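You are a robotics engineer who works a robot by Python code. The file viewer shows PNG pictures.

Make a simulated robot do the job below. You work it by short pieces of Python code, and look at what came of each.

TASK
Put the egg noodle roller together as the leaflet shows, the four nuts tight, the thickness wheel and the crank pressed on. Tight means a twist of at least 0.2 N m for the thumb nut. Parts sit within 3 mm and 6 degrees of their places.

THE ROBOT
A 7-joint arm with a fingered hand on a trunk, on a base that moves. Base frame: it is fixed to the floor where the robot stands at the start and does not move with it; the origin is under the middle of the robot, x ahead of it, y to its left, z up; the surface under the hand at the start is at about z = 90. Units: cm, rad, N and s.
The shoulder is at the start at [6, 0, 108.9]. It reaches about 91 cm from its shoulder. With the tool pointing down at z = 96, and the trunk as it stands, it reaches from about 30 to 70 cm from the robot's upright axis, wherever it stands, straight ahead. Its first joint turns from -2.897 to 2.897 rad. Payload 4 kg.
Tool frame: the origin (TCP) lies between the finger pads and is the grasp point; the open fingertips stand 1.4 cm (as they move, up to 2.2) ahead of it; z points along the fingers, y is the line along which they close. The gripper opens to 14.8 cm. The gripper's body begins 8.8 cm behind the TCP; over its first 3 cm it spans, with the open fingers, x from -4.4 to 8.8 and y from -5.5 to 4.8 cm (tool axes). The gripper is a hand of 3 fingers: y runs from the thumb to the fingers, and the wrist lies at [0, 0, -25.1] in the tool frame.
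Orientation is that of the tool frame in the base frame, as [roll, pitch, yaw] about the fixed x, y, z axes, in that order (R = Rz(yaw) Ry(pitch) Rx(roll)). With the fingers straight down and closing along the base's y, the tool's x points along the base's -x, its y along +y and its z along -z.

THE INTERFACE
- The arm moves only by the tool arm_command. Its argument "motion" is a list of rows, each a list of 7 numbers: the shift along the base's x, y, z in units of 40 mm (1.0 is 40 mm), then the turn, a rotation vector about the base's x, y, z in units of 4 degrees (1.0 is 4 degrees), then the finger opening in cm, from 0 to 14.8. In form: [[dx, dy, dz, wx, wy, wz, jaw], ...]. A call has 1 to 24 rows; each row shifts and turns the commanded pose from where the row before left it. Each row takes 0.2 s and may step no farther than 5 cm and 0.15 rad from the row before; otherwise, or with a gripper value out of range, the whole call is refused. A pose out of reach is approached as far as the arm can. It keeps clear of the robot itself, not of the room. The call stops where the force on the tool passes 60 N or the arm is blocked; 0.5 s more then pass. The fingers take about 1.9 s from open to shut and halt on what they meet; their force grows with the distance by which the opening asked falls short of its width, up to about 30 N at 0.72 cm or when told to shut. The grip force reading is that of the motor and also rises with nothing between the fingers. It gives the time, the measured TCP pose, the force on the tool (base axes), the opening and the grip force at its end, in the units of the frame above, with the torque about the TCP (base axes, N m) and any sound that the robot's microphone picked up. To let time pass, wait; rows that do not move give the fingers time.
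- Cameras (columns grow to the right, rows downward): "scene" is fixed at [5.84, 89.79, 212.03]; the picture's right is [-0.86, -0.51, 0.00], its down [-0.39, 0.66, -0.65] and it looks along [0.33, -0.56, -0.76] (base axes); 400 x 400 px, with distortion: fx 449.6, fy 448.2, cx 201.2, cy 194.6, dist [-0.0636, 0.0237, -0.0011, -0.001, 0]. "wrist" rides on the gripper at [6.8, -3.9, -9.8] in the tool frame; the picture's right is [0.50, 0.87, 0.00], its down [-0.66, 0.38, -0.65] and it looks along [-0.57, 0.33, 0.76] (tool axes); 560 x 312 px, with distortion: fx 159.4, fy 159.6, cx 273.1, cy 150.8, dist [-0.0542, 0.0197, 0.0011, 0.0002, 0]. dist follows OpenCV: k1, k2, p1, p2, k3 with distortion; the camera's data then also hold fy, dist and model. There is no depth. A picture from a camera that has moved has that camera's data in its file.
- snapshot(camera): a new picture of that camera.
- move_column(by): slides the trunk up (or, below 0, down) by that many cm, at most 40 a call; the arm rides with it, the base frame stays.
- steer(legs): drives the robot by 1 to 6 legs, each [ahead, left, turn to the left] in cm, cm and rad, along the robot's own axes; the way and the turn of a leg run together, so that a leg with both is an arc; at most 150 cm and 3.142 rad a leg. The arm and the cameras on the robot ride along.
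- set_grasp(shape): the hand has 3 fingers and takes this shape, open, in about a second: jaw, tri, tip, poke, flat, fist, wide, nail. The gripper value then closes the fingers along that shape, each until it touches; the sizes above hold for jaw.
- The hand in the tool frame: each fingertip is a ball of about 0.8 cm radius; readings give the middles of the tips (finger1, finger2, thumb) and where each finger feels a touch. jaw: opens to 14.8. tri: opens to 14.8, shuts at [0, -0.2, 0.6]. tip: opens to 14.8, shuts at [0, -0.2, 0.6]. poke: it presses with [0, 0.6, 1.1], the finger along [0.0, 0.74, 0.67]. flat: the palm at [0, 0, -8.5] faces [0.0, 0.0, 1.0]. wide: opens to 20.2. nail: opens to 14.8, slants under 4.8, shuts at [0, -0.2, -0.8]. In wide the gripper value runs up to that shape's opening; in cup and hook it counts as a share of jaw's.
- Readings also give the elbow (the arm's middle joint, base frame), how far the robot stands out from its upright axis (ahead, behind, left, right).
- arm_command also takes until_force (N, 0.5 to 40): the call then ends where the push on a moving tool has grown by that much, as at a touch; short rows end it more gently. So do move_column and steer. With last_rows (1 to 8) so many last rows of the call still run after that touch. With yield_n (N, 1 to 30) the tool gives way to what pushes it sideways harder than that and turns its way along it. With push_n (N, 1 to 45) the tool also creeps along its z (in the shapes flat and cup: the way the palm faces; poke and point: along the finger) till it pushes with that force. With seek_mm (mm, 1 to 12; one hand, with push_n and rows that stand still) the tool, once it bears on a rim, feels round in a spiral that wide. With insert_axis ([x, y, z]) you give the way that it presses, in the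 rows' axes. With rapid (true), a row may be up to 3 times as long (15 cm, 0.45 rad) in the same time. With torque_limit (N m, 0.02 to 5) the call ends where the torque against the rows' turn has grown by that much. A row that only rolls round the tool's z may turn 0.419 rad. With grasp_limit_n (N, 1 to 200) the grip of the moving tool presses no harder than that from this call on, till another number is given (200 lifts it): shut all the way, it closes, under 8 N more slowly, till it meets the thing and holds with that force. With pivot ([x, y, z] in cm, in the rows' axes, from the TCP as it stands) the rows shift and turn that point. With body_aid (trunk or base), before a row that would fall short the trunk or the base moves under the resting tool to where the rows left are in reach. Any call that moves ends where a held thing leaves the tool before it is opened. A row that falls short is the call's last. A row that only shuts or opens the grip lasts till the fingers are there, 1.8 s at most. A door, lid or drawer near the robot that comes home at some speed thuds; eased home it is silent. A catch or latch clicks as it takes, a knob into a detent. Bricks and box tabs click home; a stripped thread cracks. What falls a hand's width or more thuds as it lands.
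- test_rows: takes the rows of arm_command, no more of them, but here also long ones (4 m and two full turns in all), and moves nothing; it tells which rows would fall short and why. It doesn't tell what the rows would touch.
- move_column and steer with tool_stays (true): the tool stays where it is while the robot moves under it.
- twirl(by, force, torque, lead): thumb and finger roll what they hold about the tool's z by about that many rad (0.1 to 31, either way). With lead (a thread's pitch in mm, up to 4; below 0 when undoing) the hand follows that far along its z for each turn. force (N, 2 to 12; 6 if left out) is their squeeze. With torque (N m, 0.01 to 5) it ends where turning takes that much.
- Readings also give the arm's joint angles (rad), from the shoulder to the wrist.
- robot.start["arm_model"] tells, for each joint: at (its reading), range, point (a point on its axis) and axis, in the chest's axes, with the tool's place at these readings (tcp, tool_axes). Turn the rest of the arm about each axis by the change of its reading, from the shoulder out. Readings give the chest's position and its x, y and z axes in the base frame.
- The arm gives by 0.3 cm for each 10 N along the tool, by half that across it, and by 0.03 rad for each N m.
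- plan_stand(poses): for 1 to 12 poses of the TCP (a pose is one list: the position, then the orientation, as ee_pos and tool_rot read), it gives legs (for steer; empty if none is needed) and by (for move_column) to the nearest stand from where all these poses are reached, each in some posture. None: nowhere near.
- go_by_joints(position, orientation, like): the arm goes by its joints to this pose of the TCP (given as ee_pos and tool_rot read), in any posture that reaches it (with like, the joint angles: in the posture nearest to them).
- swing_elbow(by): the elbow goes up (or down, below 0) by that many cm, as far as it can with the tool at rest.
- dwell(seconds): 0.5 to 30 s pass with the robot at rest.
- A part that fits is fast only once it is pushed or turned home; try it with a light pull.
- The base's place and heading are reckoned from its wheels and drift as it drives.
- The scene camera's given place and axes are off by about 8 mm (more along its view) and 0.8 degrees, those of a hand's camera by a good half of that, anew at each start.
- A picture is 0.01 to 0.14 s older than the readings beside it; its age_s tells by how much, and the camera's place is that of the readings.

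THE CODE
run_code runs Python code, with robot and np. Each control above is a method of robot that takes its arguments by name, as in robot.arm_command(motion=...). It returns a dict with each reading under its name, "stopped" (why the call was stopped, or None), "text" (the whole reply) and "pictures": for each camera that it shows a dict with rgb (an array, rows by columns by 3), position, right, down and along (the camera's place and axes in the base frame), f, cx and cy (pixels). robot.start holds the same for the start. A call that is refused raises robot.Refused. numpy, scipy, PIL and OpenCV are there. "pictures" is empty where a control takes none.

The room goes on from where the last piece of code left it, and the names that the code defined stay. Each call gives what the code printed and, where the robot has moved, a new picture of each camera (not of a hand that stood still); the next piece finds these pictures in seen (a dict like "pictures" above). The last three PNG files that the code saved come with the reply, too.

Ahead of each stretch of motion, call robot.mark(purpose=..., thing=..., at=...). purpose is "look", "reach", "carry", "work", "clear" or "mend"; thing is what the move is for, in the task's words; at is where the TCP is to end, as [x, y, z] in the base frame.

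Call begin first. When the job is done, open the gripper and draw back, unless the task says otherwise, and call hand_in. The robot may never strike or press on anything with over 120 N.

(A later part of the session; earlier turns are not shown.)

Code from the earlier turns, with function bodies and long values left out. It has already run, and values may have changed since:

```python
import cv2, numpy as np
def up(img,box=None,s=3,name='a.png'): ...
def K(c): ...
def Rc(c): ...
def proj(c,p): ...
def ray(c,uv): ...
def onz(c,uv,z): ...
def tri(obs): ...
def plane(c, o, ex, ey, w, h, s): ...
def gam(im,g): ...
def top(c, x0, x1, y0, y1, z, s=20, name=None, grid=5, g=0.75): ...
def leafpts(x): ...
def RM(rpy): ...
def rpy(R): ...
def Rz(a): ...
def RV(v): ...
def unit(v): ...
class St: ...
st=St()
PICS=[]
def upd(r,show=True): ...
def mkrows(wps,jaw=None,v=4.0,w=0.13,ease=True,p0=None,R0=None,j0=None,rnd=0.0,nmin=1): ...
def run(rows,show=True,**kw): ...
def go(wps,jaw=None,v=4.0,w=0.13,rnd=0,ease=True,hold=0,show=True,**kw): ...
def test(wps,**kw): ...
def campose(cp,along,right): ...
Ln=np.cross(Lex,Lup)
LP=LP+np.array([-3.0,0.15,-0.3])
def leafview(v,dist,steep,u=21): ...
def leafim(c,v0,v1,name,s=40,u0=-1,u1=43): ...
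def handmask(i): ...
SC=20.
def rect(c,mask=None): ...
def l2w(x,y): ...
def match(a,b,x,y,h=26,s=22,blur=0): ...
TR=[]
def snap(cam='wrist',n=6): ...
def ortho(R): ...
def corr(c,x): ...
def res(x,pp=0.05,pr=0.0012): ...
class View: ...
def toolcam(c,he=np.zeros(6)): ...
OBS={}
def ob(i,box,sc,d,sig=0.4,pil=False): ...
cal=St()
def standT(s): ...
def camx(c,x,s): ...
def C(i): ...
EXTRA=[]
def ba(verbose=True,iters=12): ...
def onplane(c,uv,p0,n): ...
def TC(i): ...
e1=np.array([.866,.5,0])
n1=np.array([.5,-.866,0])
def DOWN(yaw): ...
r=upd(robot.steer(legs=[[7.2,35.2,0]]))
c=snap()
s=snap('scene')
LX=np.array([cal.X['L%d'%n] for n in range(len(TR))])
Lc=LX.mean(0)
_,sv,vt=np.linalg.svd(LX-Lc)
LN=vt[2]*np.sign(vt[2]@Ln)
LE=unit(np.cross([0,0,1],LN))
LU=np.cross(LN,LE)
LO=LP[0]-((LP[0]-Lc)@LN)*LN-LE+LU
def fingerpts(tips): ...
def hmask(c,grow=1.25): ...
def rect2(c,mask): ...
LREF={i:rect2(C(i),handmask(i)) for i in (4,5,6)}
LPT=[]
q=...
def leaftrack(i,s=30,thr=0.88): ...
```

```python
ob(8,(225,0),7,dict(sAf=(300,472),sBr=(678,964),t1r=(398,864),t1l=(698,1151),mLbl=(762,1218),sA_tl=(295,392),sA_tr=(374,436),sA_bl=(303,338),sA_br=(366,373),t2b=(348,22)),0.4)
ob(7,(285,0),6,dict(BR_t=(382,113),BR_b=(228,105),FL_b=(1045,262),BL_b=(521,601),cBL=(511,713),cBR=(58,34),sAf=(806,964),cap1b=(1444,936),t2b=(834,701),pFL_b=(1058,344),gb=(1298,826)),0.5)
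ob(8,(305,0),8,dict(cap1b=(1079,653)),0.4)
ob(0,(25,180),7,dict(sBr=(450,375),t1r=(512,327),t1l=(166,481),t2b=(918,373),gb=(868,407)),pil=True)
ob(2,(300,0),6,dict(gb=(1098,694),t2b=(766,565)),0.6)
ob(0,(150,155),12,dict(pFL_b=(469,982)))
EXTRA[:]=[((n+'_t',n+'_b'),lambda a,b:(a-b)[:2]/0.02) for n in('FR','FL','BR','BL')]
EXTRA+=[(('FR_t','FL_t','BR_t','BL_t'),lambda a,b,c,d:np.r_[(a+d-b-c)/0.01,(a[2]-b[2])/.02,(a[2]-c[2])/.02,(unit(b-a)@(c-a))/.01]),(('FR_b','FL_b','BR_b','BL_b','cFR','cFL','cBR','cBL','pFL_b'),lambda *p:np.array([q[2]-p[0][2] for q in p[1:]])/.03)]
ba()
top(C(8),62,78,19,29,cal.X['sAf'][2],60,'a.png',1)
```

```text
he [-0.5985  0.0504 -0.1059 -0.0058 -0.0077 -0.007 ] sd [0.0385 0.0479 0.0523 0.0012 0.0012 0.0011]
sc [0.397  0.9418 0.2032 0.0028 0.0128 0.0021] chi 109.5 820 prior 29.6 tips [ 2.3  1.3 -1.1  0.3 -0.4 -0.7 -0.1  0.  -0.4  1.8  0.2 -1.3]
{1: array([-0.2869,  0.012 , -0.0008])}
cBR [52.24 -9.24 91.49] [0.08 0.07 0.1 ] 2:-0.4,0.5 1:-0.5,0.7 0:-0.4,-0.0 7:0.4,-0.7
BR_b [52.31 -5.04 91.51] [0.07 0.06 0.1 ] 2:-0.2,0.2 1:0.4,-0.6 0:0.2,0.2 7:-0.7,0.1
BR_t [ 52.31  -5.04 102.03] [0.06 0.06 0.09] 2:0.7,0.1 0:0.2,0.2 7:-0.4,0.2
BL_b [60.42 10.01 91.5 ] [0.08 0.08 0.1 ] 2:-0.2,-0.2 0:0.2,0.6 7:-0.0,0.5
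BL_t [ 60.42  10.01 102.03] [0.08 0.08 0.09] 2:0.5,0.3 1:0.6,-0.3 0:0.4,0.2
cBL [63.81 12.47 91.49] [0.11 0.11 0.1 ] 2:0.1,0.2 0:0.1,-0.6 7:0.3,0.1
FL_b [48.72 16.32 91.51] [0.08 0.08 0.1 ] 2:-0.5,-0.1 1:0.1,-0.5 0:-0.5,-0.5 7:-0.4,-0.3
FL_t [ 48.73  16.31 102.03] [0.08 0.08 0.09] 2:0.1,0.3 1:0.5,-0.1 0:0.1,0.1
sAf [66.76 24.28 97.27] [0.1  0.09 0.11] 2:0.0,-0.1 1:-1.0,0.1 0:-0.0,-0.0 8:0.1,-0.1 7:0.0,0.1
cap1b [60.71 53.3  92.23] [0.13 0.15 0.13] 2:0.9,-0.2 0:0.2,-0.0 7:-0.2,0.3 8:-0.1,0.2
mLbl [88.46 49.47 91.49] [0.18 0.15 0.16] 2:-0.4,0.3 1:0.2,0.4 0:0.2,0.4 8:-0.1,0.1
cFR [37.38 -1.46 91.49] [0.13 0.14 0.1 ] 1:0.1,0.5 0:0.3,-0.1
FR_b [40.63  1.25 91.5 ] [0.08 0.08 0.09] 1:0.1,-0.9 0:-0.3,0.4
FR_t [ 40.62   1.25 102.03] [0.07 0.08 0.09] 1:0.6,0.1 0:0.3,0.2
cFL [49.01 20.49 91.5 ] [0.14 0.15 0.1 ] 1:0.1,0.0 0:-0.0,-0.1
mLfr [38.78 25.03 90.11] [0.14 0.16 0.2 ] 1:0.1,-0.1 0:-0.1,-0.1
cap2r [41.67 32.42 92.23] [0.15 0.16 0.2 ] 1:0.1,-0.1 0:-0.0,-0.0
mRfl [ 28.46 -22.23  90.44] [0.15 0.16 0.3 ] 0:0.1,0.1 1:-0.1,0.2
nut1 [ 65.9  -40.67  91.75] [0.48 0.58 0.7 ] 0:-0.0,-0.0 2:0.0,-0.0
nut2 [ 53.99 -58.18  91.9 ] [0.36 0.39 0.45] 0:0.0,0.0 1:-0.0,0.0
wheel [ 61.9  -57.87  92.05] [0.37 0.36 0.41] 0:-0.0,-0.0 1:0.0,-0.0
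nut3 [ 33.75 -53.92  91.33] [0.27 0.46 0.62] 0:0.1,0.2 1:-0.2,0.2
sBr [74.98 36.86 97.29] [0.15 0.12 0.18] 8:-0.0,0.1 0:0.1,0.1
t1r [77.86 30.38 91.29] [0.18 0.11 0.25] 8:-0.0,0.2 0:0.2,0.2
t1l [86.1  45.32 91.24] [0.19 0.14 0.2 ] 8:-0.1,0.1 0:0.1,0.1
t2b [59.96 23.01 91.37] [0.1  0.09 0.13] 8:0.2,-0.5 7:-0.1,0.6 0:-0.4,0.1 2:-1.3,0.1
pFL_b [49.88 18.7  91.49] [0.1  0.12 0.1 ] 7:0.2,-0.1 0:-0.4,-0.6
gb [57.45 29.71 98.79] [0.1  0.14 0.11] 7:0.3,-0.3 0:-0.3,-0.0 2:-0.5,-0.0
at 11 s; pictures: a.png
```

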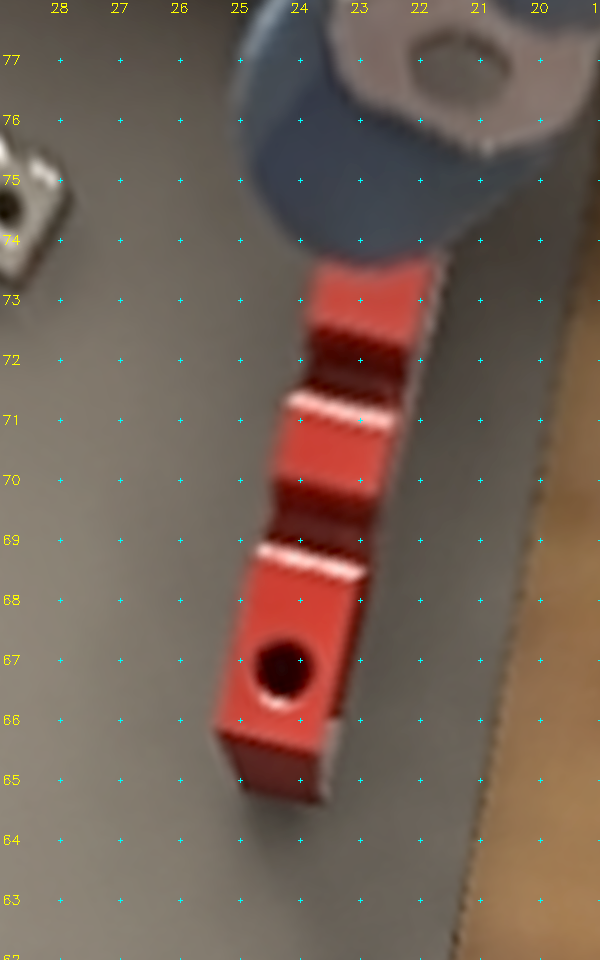

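```python
_snap0=snap
def snap(cam='wrist',n=6,track=True):
    c=_snap0(cam,n); c['stand']=cal.cur if cam=='wrist' else 0
    if cam=='wrist':
        c['Rn']=ortho(Rc(c)).T@RCT.T; c['pn']=c['position']-c['Rn']@PCT
    return c
ws=[c for c in PICS if c['cam']=='wrist']
pc=np.array([c['tR'].T@(c['position']-c['tp']) for c in ws]); print(pc.mean(0),pc.std(0))
rc=np.mean([c['tR'].T@Rc(c).T for c in ws],0); print(rc)
s_=np.hypot(rc[0,2],rc[1,2]); c_=np.sqrt(1-s_*s_); h=np.sqrt(3)/2
RCT=np.array([[.5,h,0],[-h*c_,.5*c_,-s_],[-h*s_,.5*s_,c_]]).T; rr=np.hypot(*pc.mean(0)[:2]); PCT=np.array([h*rr,-.5*rr,pc.mean(0)[2]]); print(RCT,PCT)
for c in ws: c['Rn']=ortho(Rc(c)).T@RCT.T; c['pn']=c['position']-c['Rn']@PCT
def toolcam(c,he=np.zeros(6)):
    d=dict(c); d['position']=PCT; d['right'],d['down'],d['along']=RCT.T; return corr(d,he)
def toolW(i):
    """true tool pose in the world for a picture"""
    c=C(i); t=TC(i); R=Rc(c).T@Rc(t); return c['position']-R@t['position'],R
def W2O(p,R):
    Q,t=standT(cal.cur); return (None if p is None else Q.T@(np.array(p,float)-t)),(None if R is None else Q.T@R)
def here():
    Q,t=standT(cal.cur); return Q@st.p+t,Q@st.R
def gow(wps,**kw): return go([W2O(w[0],w[1] if len(w)>1 else None)+tuple(w[2:]) for w in wps],**kw)
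def testw(wps,**kw): return test([W2O(w[0],w[1] if len(w)>1 else None)+tuple(w[2:]) for w in wps],**kw)
def mark(purpose,thing,p): robot.mark(purpose=purpose,thing=thing,at=[round(float(x),2) for x in W2O(p,None)[0]])
def hd(a): return np.array([np.cos(a),np.sin(a),0])
Z=np.array([0,0,1.])
ba(False)
aA=-0.222; cA=cal.X['sAf']+6.65*hd(aA); RA=DOWN(np.pi+aA); gA=cA+0.57*RA[:,1]-1.6*Z
print(gA); testw([(gA+5*Z,RA),(gA,RA)])
mark('reach','side plate',gA)
gow([(gA+[-0.6,0.4,8],RA),(gA+4.5*Z,RA)],jaw=4.6,rnd=2)
c=snap(); leaftrack(c['id']); 
top(C(c),64,84,18,28,cal.X['sAf'][2],60,'a.png',1)
View(C(c),(200,20,380,210),6,0.7).ticks().save('b.png')
```

```text
[ 6.84945852 -3.93250273 -9.84630021] [0.04819628 0.04218951 0.06241231]
[[ 0.49989871 -0.65510342 -0.56651372]
 [ 0.86604994  0.37829411  0.32682278]
 [ 0.00019212 -0.65402519  0.75645203]]
[[ 0.5        -0.6551235  -0.56640374]
 [ 0.8660254   0.37823573  0.32701335]
 [ 0.         -0.6540267   0.75647146]] [ 6.83993748 -3.94903975 -9.84630021]
he [-0.5895  0.0417 -0.1001 -0.0059 -0.0077 -0.007 ] sd [0.0386 0.048  0.0524 0.0012 0.0012 0.0011]
sc [0.3869 0.9577 0.1814 0.0028 0.0128 0.0022] chi 110.8 820 prior 29.9 tips [ 2.4  1.3 -1.2  0.4 -0.4 -0.9 -0.   0.  -0.4  1.7  0.3 -1.3]
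{1: array([-0.2768,  0.0181, -0.0009])}
[73.38089565 23.38052023 95.65615471]
every row is in reach
fingertips at the last pose, as now bent (base frame): [[71.4, 25.6, 95.2], [76.6, 24.4, 95.2], [73.0, 20.4, 95.1]]
t 12.9 pos [73.51, 23.52, 100.09] rot [-3.137, -0.004, 2.918] F [-0.3, 0.6, 0.2] T [-0.02, 0.01, -0.02] w 4.74 g 0.0 stop None
   | joints allow a turn about the tool's z of: [4.887, -1.396]
pic 10 wrist
leaf 10 7 [0.13 0.2 ]
at 13 s; pictures: scene, wrist, a.png, b.png
```

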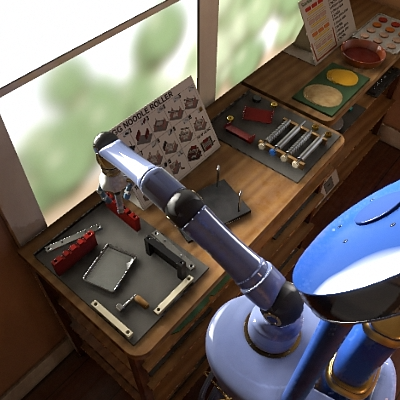

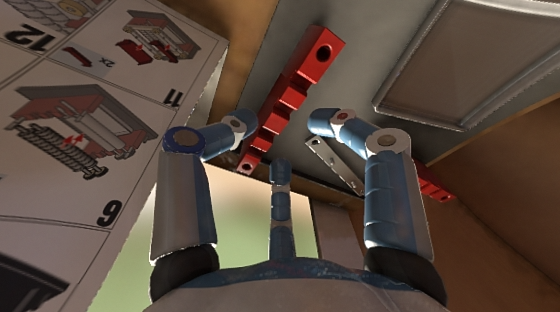

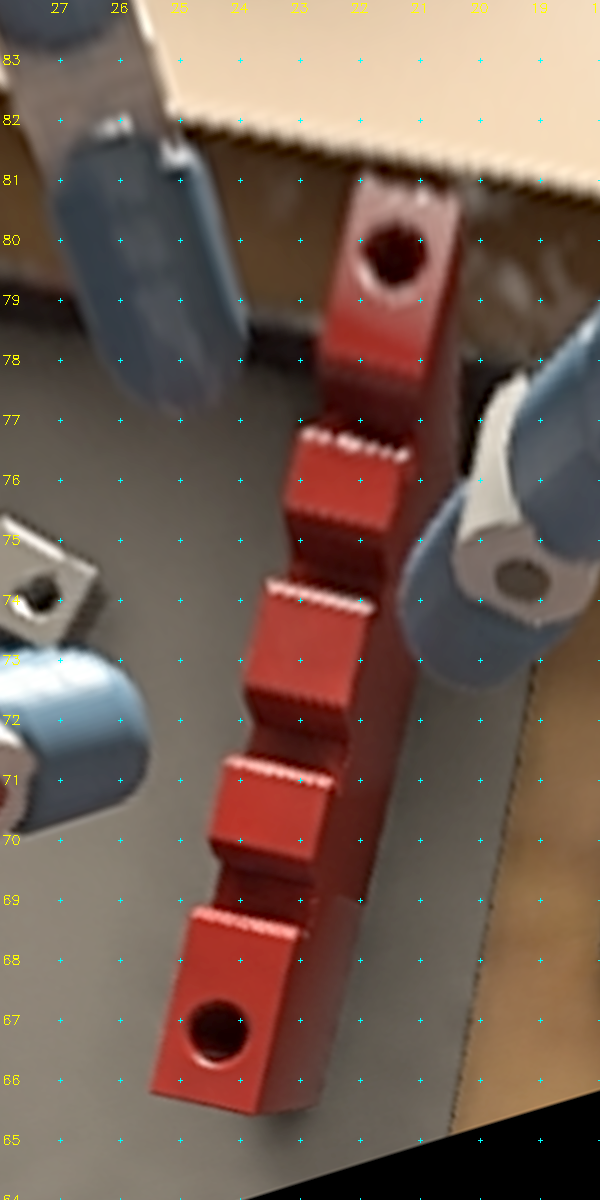

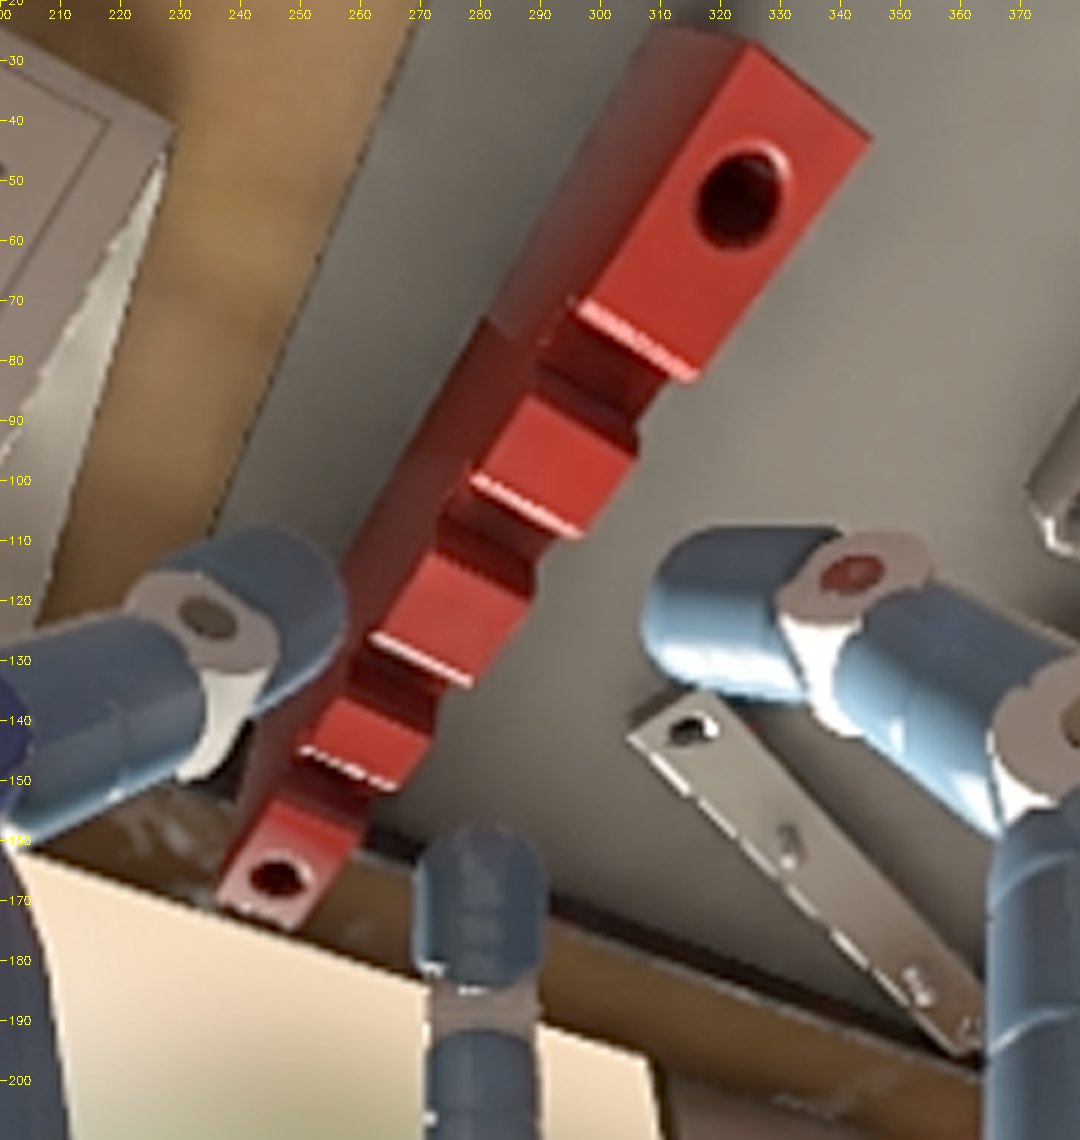

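```python
ob(10,(200,20),6,dict(sAf=(742,196),sAb=(279,876),sA_tl=(753,42),sA_tr=(873,138),t1r=(692,729)),0.3)
ba(['sAf','sAb','sA_tl','sA_tr','t1r'])
d=cal.X['sAb']-cal.X['sAf'] if 'sAb' in cal.X else onz(C(10),OBS['sAb'][10][0],cal.X['sAf'][2])-cal.X['sAf']
aA=np.arctan2(d[1],d[0]); cA=cal.X['sAf']+d/2; RA=DOWN(np.pi+aA); gA=cA+0.57*RA[:,1]-1.6*Z; print(np.linalg.norm(d),aA,cA,gA,toolW(10)[0],here()[0])
mark('reach','side plate',gA)
gow([(gA,RA)],v=2.5)
c0=snap()
r=run([[0]*6+[0]]*2)
print(r['fingertips'])
c1=snap()
View(C(c0),(200,0,420,230),5,0.7).ticks().save('a.png');View(C(c1),(200,0,420,230),5,0.7).ticks().save('b.png')
```

```text
he [-0.5948  0.0456 -0.1086 -0.0056 -0.0075 -0.007 ] sd [0.0383 0.0476 0.0504 0.0012 0.0012 0.001 ]
sc [0.4203 0.9456 0.2117 0.0027 0.0127 0.0021] chi 118.9 846 prior 30.3 tips [ 2.5  1.3 -1.3  0.4 -0.4 -0.9  0.   0.  -0.4  1.7  0.3 -1.3]
{1: array([-0.2582, -0.0383, -0.0004])}
sAf [66.77 24.3  97.27] [0.09 0.08 0.11] 2:-0.0,-0.0 1:-1.0,0.1 0:-0.1,0.0 8:0.2,0.1 7:-0.0,0.2 10:-0.0,-0.1
t1r [77.76 30.41 91.41] [0.14 0.1  0.17] 8:0.2,0.1 0:0.3,0.1 10:-0.1,0.0
sA_tl [65.44 23.74 97.18] [0.09 0.08 0.19] 8:-0.2,-0.6 10:0.1,0.1
sA_tr [65.79 25.45 97.19] [0.09 0.09 0.18] 8:0.1,0.4 10:-0.0,-0.1
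13.217077987104737 -0.22331847836743873 [73.21541889 22.83160422 97.26502043] [73.34165503 23.38744991 95.66502043] [ 73.28809697  23.37824559 100.00018781] [ 73.26054045  23.47296679 100.09      ]
t 13.7 pos [73.5, 23.35, 95.62] rot [3.137, 0.002, 2.918] F [-0.6, -0.1, -0.6] T [-0.01, -0.02, 0.01] w 4.74 g 0.1 stop None
   | joints allow a turn about the tool's z of: [4.887, -1.396]
pic 11 wrist
t 15.4 pos [73.53, 23.4, 95.65] rot [3.139, 0.002, 2.918] F [2.0, 0.2, 0.5] T [0.04, -0.04, 0.01] w 2.57 g 0.0 stop None
   | mean force: [0.25, 0.22, 0.01]
   | touch: [-, [-1.59, 0.39, 0.77], [0.01, -1.33, 0.64]]
   | joints allow a turn about the tool's z of: [4.887, -1.396]
[[2.22, 1.2, 0.59], [-1.59, 1.05, 0.73], [0.03, -2.07, 0.63]]
pic 12 wrist
at 15 s; pictures: scene, wrist, a.png, b.png
```

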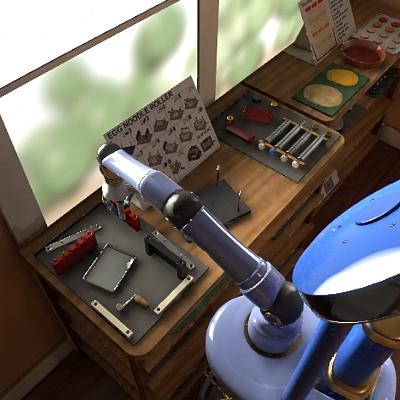

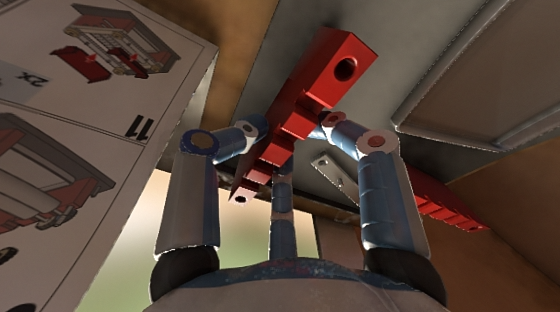

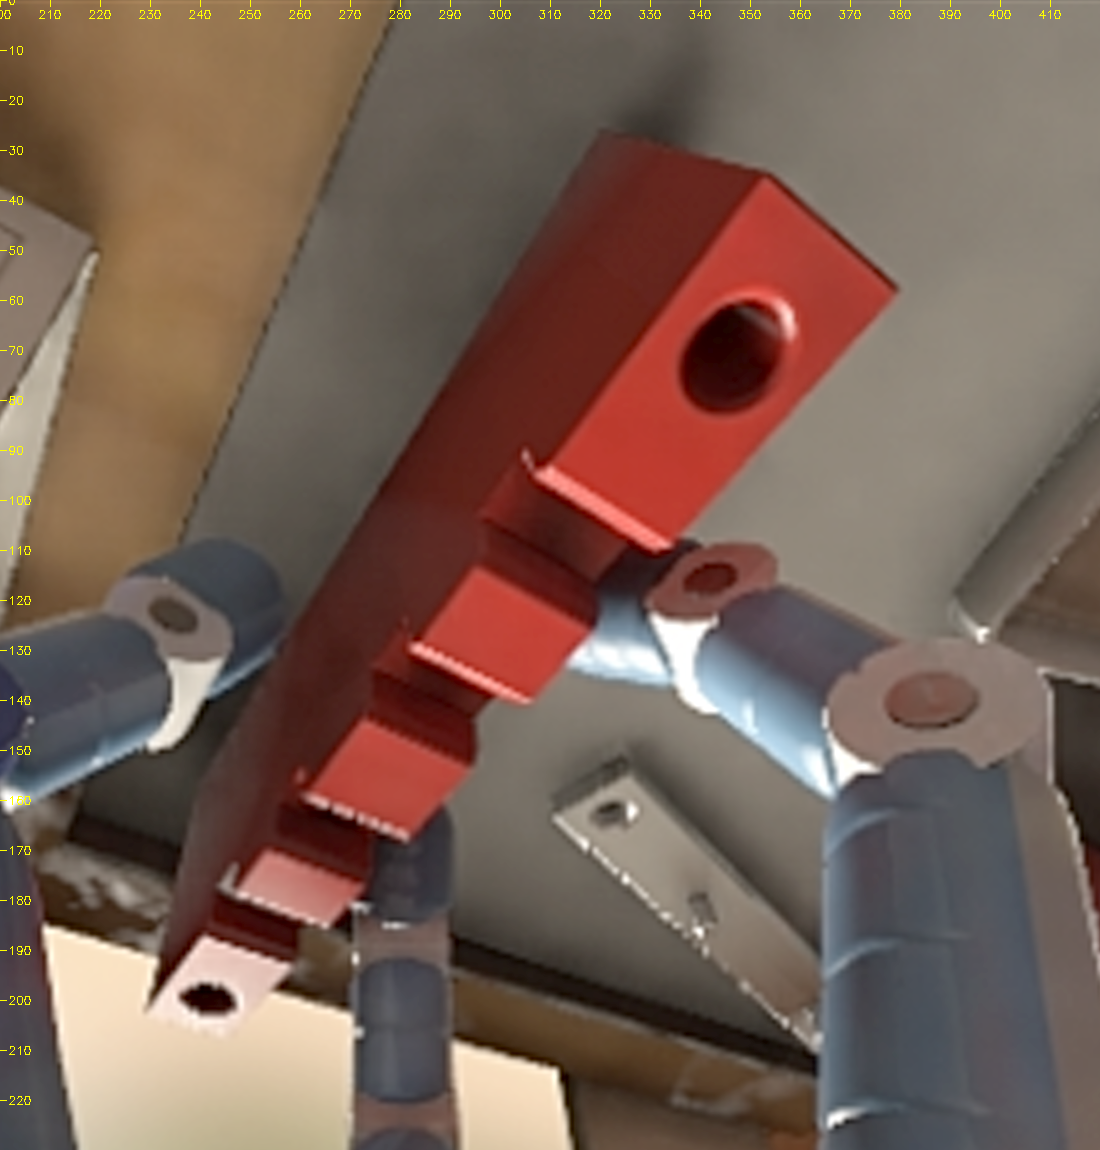

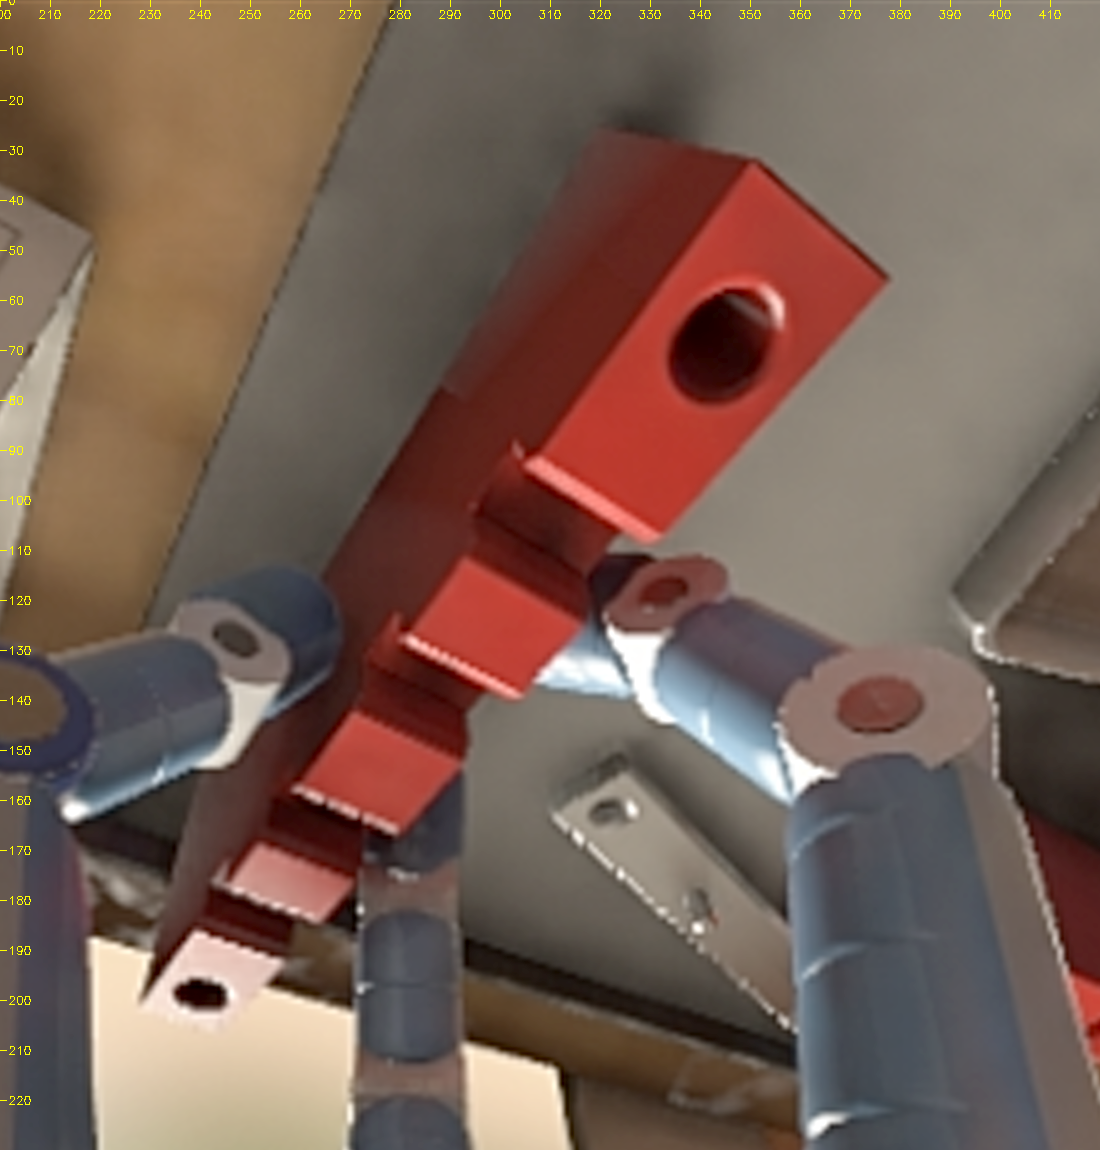

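```python
r=run([[0]*6+[0]]*3)
print(r['text'])
c1=snap()
View(C(c1),(200,0,420,230),5,0.7).ticks().save('b.png')
```

```text
t 17.1 pos [73.55, 23.28, 95.63] rot [3.139, 0.002, 2.918] F [0.6, -1.3, -1.5] T [0.02, 0.01, 0.03] w 2.06 g 30.2 stop None
   | mean force: [0.53, 0.35, -0.03]
   | touch: [-, [0.16, 0.5, 0.38], [-0.09, -1.47, 0.56]]
   | joints allow a turn about the tool's z of: [4.887, -1.396]
clock: 17.1
ee_pos: [73.55, 23.28, 95.63]
tool_rot: [3.139, 0.002, 2.918]
force: [0.6, -1.3, -1.5]
mean force: [0.53, 0.35, -0.03]
ft_torque: [0.02, 0.01, 0.03]
gripper_width: 2.06
gripper_force: 30.2
shape: jaw
fingertips: [[1.04, 0.76, 0.1], [-0.03, 0.73, 0.28], [0.01, -2.01, 0.49]]
touch: [-, [0.16, 0.5, 0.38], [-0.09, -1.47, 0.56]]
joint angles: [0.019, 0.956, -0.401, 0.922, 0.34, 1.314, -1.689]
elbow: [42.67, 32.89, 125.63]
joints allow a turn about the tool's z of: [4.887, -1.396]
trunk travel left (down, up): [-52.4, 6.6]
robot x, y, heading: [7.36, 34.65, 0.004]
stands out: [71.4, 32.1, 32.2, 32.3]
chest position: [7.31, 34.74, 108.89]
chest axes: [[1.0, 0.0055, -0.0006], [-0.0055, 1.0, 0.0], [0.0006, 0.0, 1.0]]
pic 13 wrist
at 17 s; pictures: scene, wrist, b.png
```

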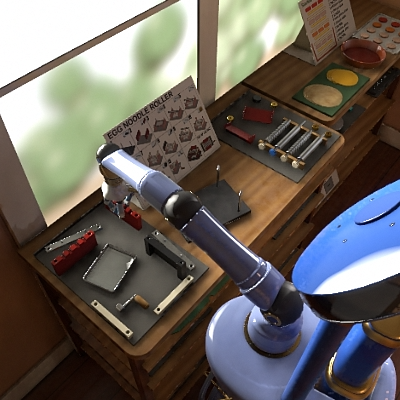

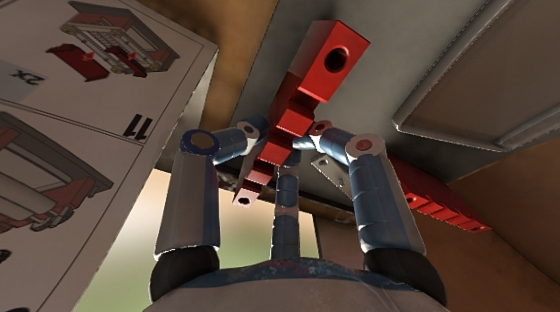

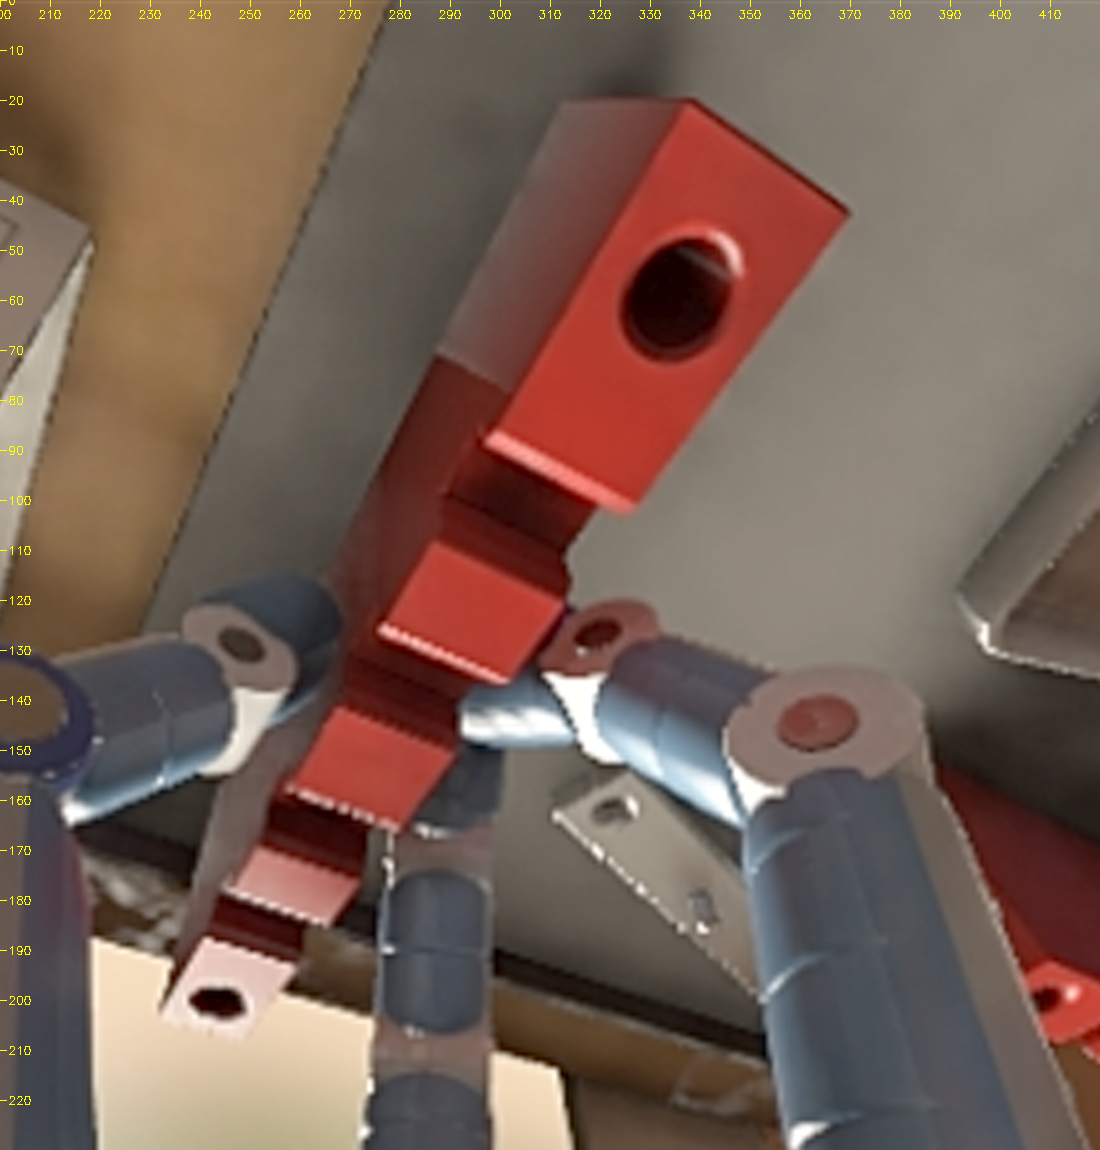

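```python
mark('carry','side plate',[46.5,-1.9,96.8])
p,R=here()
gow([(p+[0,0,2.5],RA),(p+[-5,1,8.5],RA)],rnd=1.5,v=3)
print(st.r['fingertips'])
c1=snap()
View(C(c1),(200,0,420,230),5,0.7).ticks().save('b.png')
```

```text
t 19.5 pos [68.78, 24.26, 104.13] rot [3.137, 0.002, 2.918] F [0.7, 0.4, -3.5] T [0.04, -0.02, 0.02] w 1.98 g 30.3 stop None
   | touch: [-, [0.05, 0.35, 0.54], [-0.01, -1.59, 0.48]]
   | joints allow a turn about the tool's z of: [5.061, -1.396]
[[0.87, 0.67, 0.12], [-0.08, 0.68, 0.4], [0.01, -2.01, 0.49]]
pic 14 wrist
at 20 s; pictures: scene, wrist, b.png
```

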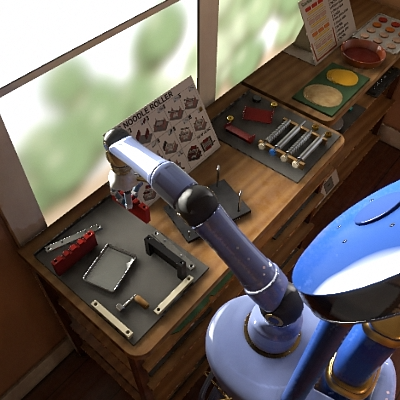

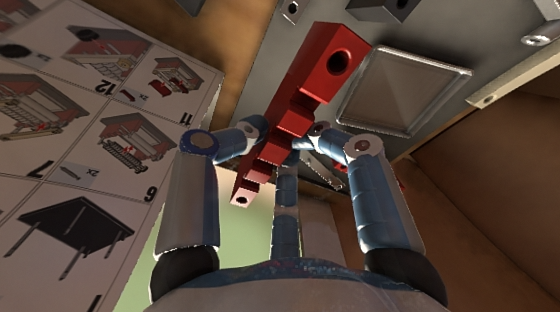

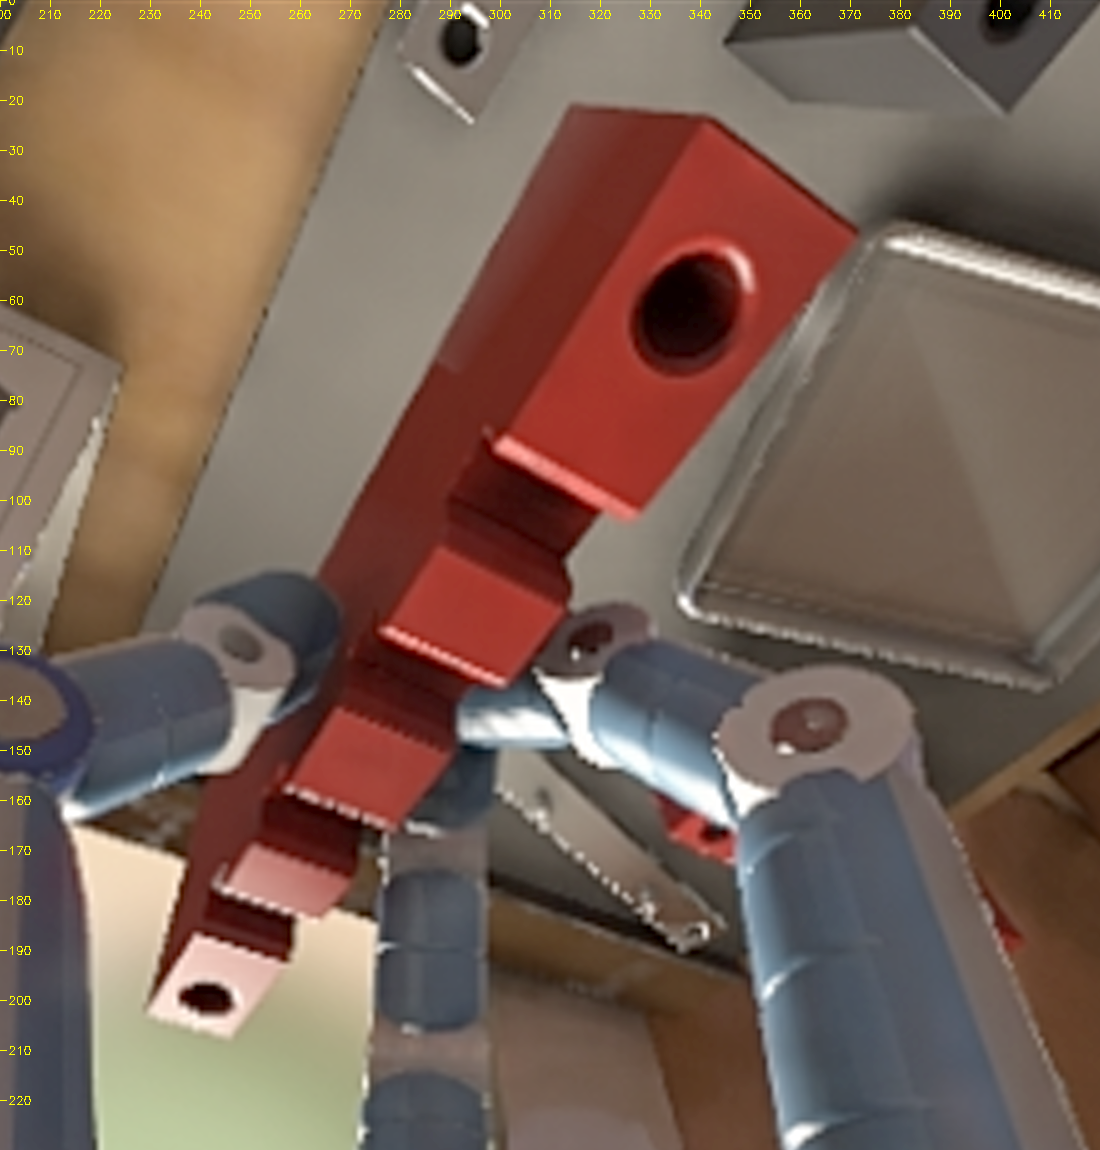

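```python
from scipy.ndimage import map_coordinates, gaussian_filter
def seg(a,b,n=None,trim=0.12):
    a=np.array(a,float);b=np.array(b,float);L=np.linalg.norm(b-a); n=n or max(3,int(L/0.25))
    t=np.linspace(trim/L,1-trim/L,n)[:,None]; return np.c_[a+t*(b-a),np.tile((b-a)/L,(n,1))]
def arc(c,r,ax=(0,0,1),t0=0,t1=2*np.pi,n=20,e1=None):
    ax=unit(ax); a=unit(e1) if e1 is not None else (np.array([1.,0,0]) if abs(ax[0])<.9 else np.array([0,1.,0])); b=np.cross(ax,a); t=np.linspace(t0,t1,n,endpoint=False)[:,None]
    return np.c_[np.array(c)+r*(np.cos(t)*a+np.sin(t)*b),-np.sin(t)*a+np.cos(t)*b]
def tf(E,p,R): return np.c_[E[:,:3]@R.T+p,E[:,3:6]@R.T]
def find_edges(c,E,rng,mask=None,minG=4):
    u=proj(c,E[:,:3]); t=proj(c,E[:,:3]+0.01*E[:,3:6])-u; t/=np.linalg.norm(t,axis=1,keepdims=True)+1e-12; n=np.c_[-t[:,1],t[:,0]]
    h,w=c['rgb'].shape[:2]; ok=(u[:,0]>2)&(u[:,0]<w-3)&(u[:,1]>2)&(u[:,1]<h-3)
    if mask is not None: ok&=mask[np.clip(u[:,1].round().astype(int),0,h-1),np.clip(u[:,0].round().astype(int),0,w-1)]==0
    s=np.arange(-rng-.75,rng+.76,.25); img=c['rgb'].astype(float)
    pr=0
    for a in(-1,-.5,0,.5,1):
        q=u[:,None]+s[None,:,None]*n[:,None]+a*t[:,None]
        pr=pr+np.stack([map_coordinates(img[...,k],[q[...,1],q[...,0]],order=1,mode='nearest') for k in range(3)],-1)/5
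    g=np.linalg.norm(pr[:,4:]-pr[:,:-4],axis=2); s2=s[2:-2]
    g=gaussian_filter(g,(0,1.2)); j=(g*np.exp(-.5*(s2/(1.3*rng))**2)).argmax(1); ok&=(j>0)&(j<len(s2)-1); j=np.clip(j,1,len(s2)-2); I=np.arange(len(u))
    den=g[I,j-1]-2*g[I,j]+g[I,j+1]; off=s2[j]+.25*np.clip(.5*(g[I,j-1]-g[I,j+1])/np.where(den<-1e-6,den,-1e9),-1,1)
    ok&=g[I,j]>minG
    return u+off[:,None]*n,n,ok
def efit(fn,x0,cams,rngs=(4,2.5,1.5,1.2),prior=None,masks=None,sig=0.35,show=True):
    """fn(x,k) -> edge samples (N,6) in the frame of camera k"""
    x=np.array(x0,float); x0=x.copy(); masks=masks or [None]*len(cams)
    for rng in rngs:
        M=[find_edges(c,fn(x,k),rng,masks[k]) for k,c in enumerate(cams)]
        def f(y):
            o=[(((proj(c,fn(y,k)[:,:3])-M[k][0])*M[k][1]).sum(1)/sig)[M[k][2]] for k,c in enumerate(cams)]
            return np.concatenate(o)
        for it in range(4):
            r=f(x); J=np.array([(f(x+1e-5*e)-r)/1e-5 for e in np.eye(len(x))]).T; w=1/(1+(r/(max(rng,1.5)*.8))**2)
            pw=np.zeros(len(x)) if prior is None else 1/np.array(prior)**2
            H=J.T@(J*w[:,None])+np.diag(pw+1e-9); x=x-np.linalg.solve(H,J.T@(w*r)+pw*(x-x0))
    if show: print('fit',x.round(4),'sd',np.sqrt(np.diag(np.linalg.inv(H))).round(3),'n',len(r),'med px',round(float(np.median(np.abs(r)))*sig,2))
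    return x
def dots(s,E,col=(0,255,0)):
    for u in s.px(proj(s.c,E[:,:3])):
        if np.abs(u).max()<1e4: cv2.circle(s.im,(int(round(u[0]*16)),int(round(u[1]*16))),20,col,-1,cv2.LINE_AA,4)
    return s
View.dots=dots
# side plate: x along (away from camera), y left, z up, origin at the top middle
def sideE(L=7.72,T=0.9,H=7.0,hr=0.58,hs=6.62):
    E=[seg([-L,-T,0],[-L,T,0]),seg([-L,-T,0],[-L,-T,-H]),seg([-L,-T,-H],[L,-T,-H]),seg([L,-T,0],[L,-T,-H*.6]),seg([L,-T,0],[L,T,0])]
    for a,b in((-L,-4.62),(-3.44,-2.03),(-.84,.84),(2.03,3.44),(4.62,L)): E+=[seg([a,-T,0],[b,-T,0]),seg([a,T,0],[b,T,0])]
    E+=[arc([-hs,0,0],hr,t0=-1.9,t1=1.6)]
    return np.concatenate(E)
fn=lambda x,k:tf(sideE(*x[4:]),x[:3],Rz(x[3]))
x=efit(fn,np.r_[cA,aA,7.72,.9,7,.58,6.62],[C(10),C(11)],masks=[hmask(PICS[10]),hmask(PICS[11])],rngs=(3,2,1.5,1.2),prior=[.3,.3,.3,.02,.1,.05,.2,.1,.03])
View(C(11),(200,0,420,230),5,0.7).dots(fn(x,0)).save('a.png')
SD=x[4:]
def inhand(c,E,p0,R0,prior=(.5,.5,.5,.1,.1,.1),mask=None,rngs=(7,5,3,2,1.5,1.2),name='b.png',box=(200,0,420,230),sc=5):
    fn=lambda x,k:tf(E,p0+x[:3],RV(x[3:])@R0)
    x=efit(fn,np.zeros(6),[TC(c)],masks=[mask],rngs=rngs,prior=prior)
    if name: View(TC(c),box,sc,0.7).dots(fn(x,0)).save(name)
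    return p0+x[:3],RV(x[3:])@R0
def plmask(c):
    m=np.zeros((312,560),np.uint8); cv2.fillPoly(m,[np.array([(225,118),(255,110),(272,120),(262,145),(238,160),(215,165)])],1); return m
pt,Rt=toolW(11); hp,hR=Rt.T@(x[:3]-pt),Rt.T@Rz(x[3]); print(hp,rpy(hR))
hp,hR=inhand(c1,sideE(*SD),hp+[0,-.15,0],RV([0,0,-.04])@hR,mask=plmask(c1)); print(hp,rpy(hR))
```

```text
Traceback (most recent call last):
  File "code27", line 50, in <module>
    x=efit(fn,np.r_[cA,aA,7.72,.9,7,.58,6.62],[C(10),C(11)],masks=[hmask(PICS[10]),hmask(PICS[11])],rngs=(3,2,1.5,1.2),prior=[.3,.3,.3,.02,.1,.05,.2,.1,.03])
  File "code27", line 33, in efit
    r=f(x); J=np.array([(f(x+1e-5*e)-r)/1e-5 for e in np.eye(len(x))]).T; w=1/(1+(r/(max(rng,1.5)*.8))**2)
  File "code27", line 30, in f
    o=[(((proj(c,fn(y,k)[:,:3])-M[k][0])*M[k][1]).sum(1)/sig)[M[k][2]] for k,c in enumerate(cams)]
          ~~~~~~~~~~~~~~~~~~~~~^~~~~~~~
ValueError: operands could not be broadcast together with shapes (209,2) (219,2)
at 20 s; pictures: none, as the robot has not moved
```

```python
def sideE(L=7.72,T=0.9,H=7.0,hr=0.58,hs=6.62):
    E=[seg([-L,-T,0],[-L,T,0],10),seg([-L,-T,0],[-L,-T,-H],16),seg([-L,-T,-H],[L,-T,-H],50),seg([L,-T,0],[L,-T,-H*.6],8),seg([L,-T,0],[L,T,0],5)]
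    for a,b,n in((-L,-4.62,14),(-3.44,-2.03,6),(-.84,.84,6),(2.03,3.44,4),(4.62,L,7)): E+=[seg([a,-T,0],[b,-T,0],n),seg([a,T,0],[b,T,0],n)]
    E+=[arc([-hs,0,0],hr,t0=-1.9,t1=1.6)]
    return np.concatenate(E)
fn=lambda x,k:tf(sideE(*x[4:]),x[:3],Rz(x[3]))
x=efit(fn,np.r_[cA,aA,7.72,.9,7,.58,6.62],[C(10),C(11)],masks=[hmask(PICS[10]),hmask(PICS[11])],rngs=(3,2,1.5,1.2),prior=[.3,.3,.3,.02,.1,.05,.2,.1,.03])
View(C(11),(200,0,420,230),5,0.7).dots(fn(x,0)).save('a.png')
SD=x[4:]
def inhand(c,E,p0,R0,prior=(.5,.5,.5,.1,.1,.1),mask=None,rngs=(7,5,3,2,1.5,1.2),name='b.png',box=(200,0,420,230),sc=5):
    fn=lambda x,k:tf(E,p0+x[:3],RV(x[3:])@R0)
    x=efit(fn,np.zeros(6),[TC(c)],masks=[mask],rngs=rngs,prior=prior)
    if name: View(TC(c),box,sc,0.7).dots(fn(x,0)).save(name)
    return p0+x[:3],RV(x[3:])@R0
def plmask(c):
    m=np.zeros((312,560),np.uint8); cv2.fillPoly(m,[np.array([(225,118),(255,110),(272,120),(262,145),(238,160),(215,165)])],1); return m
pt,Rt=toolW(11); hp,hR=Rt.T@(x[:3]-pt),Rt.T@Rz(x[3]); print(hp,rpy(hR))
hp,hR=inhand(c1,sideE(*SD),hp+[0,-.15,0],RV([0,0,-.04])@hR,mask=plmask(c1)); print(hp,rpy(hR))
```

```text
fit [73.1116 22.67   97.8786 -0.2225  7.7027  0.8332  6.2095  0.4833  6.5646] sd [0.017 0.007 0.021 0.001 0.018 0.003 0.031 0.006 0.017] n 304 med px 0.21
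[-0.07137264 -0.65959223 -2.18783277] [ 3.13894731 -0.00264997  3.14105463]
fit [ 0.0641 -0.1424  0.0311 -0.0229  0.0104 -0.0109] sd [0.003 0.008 0.02  0.001 0.002 0.001] n 149 med px 0.14
[-0.00727029 -0.95197689 -2.15670337] [-3.12090372 -0.0120014   3.09002539]
at 20 s; pictures: a.png, b.png
```

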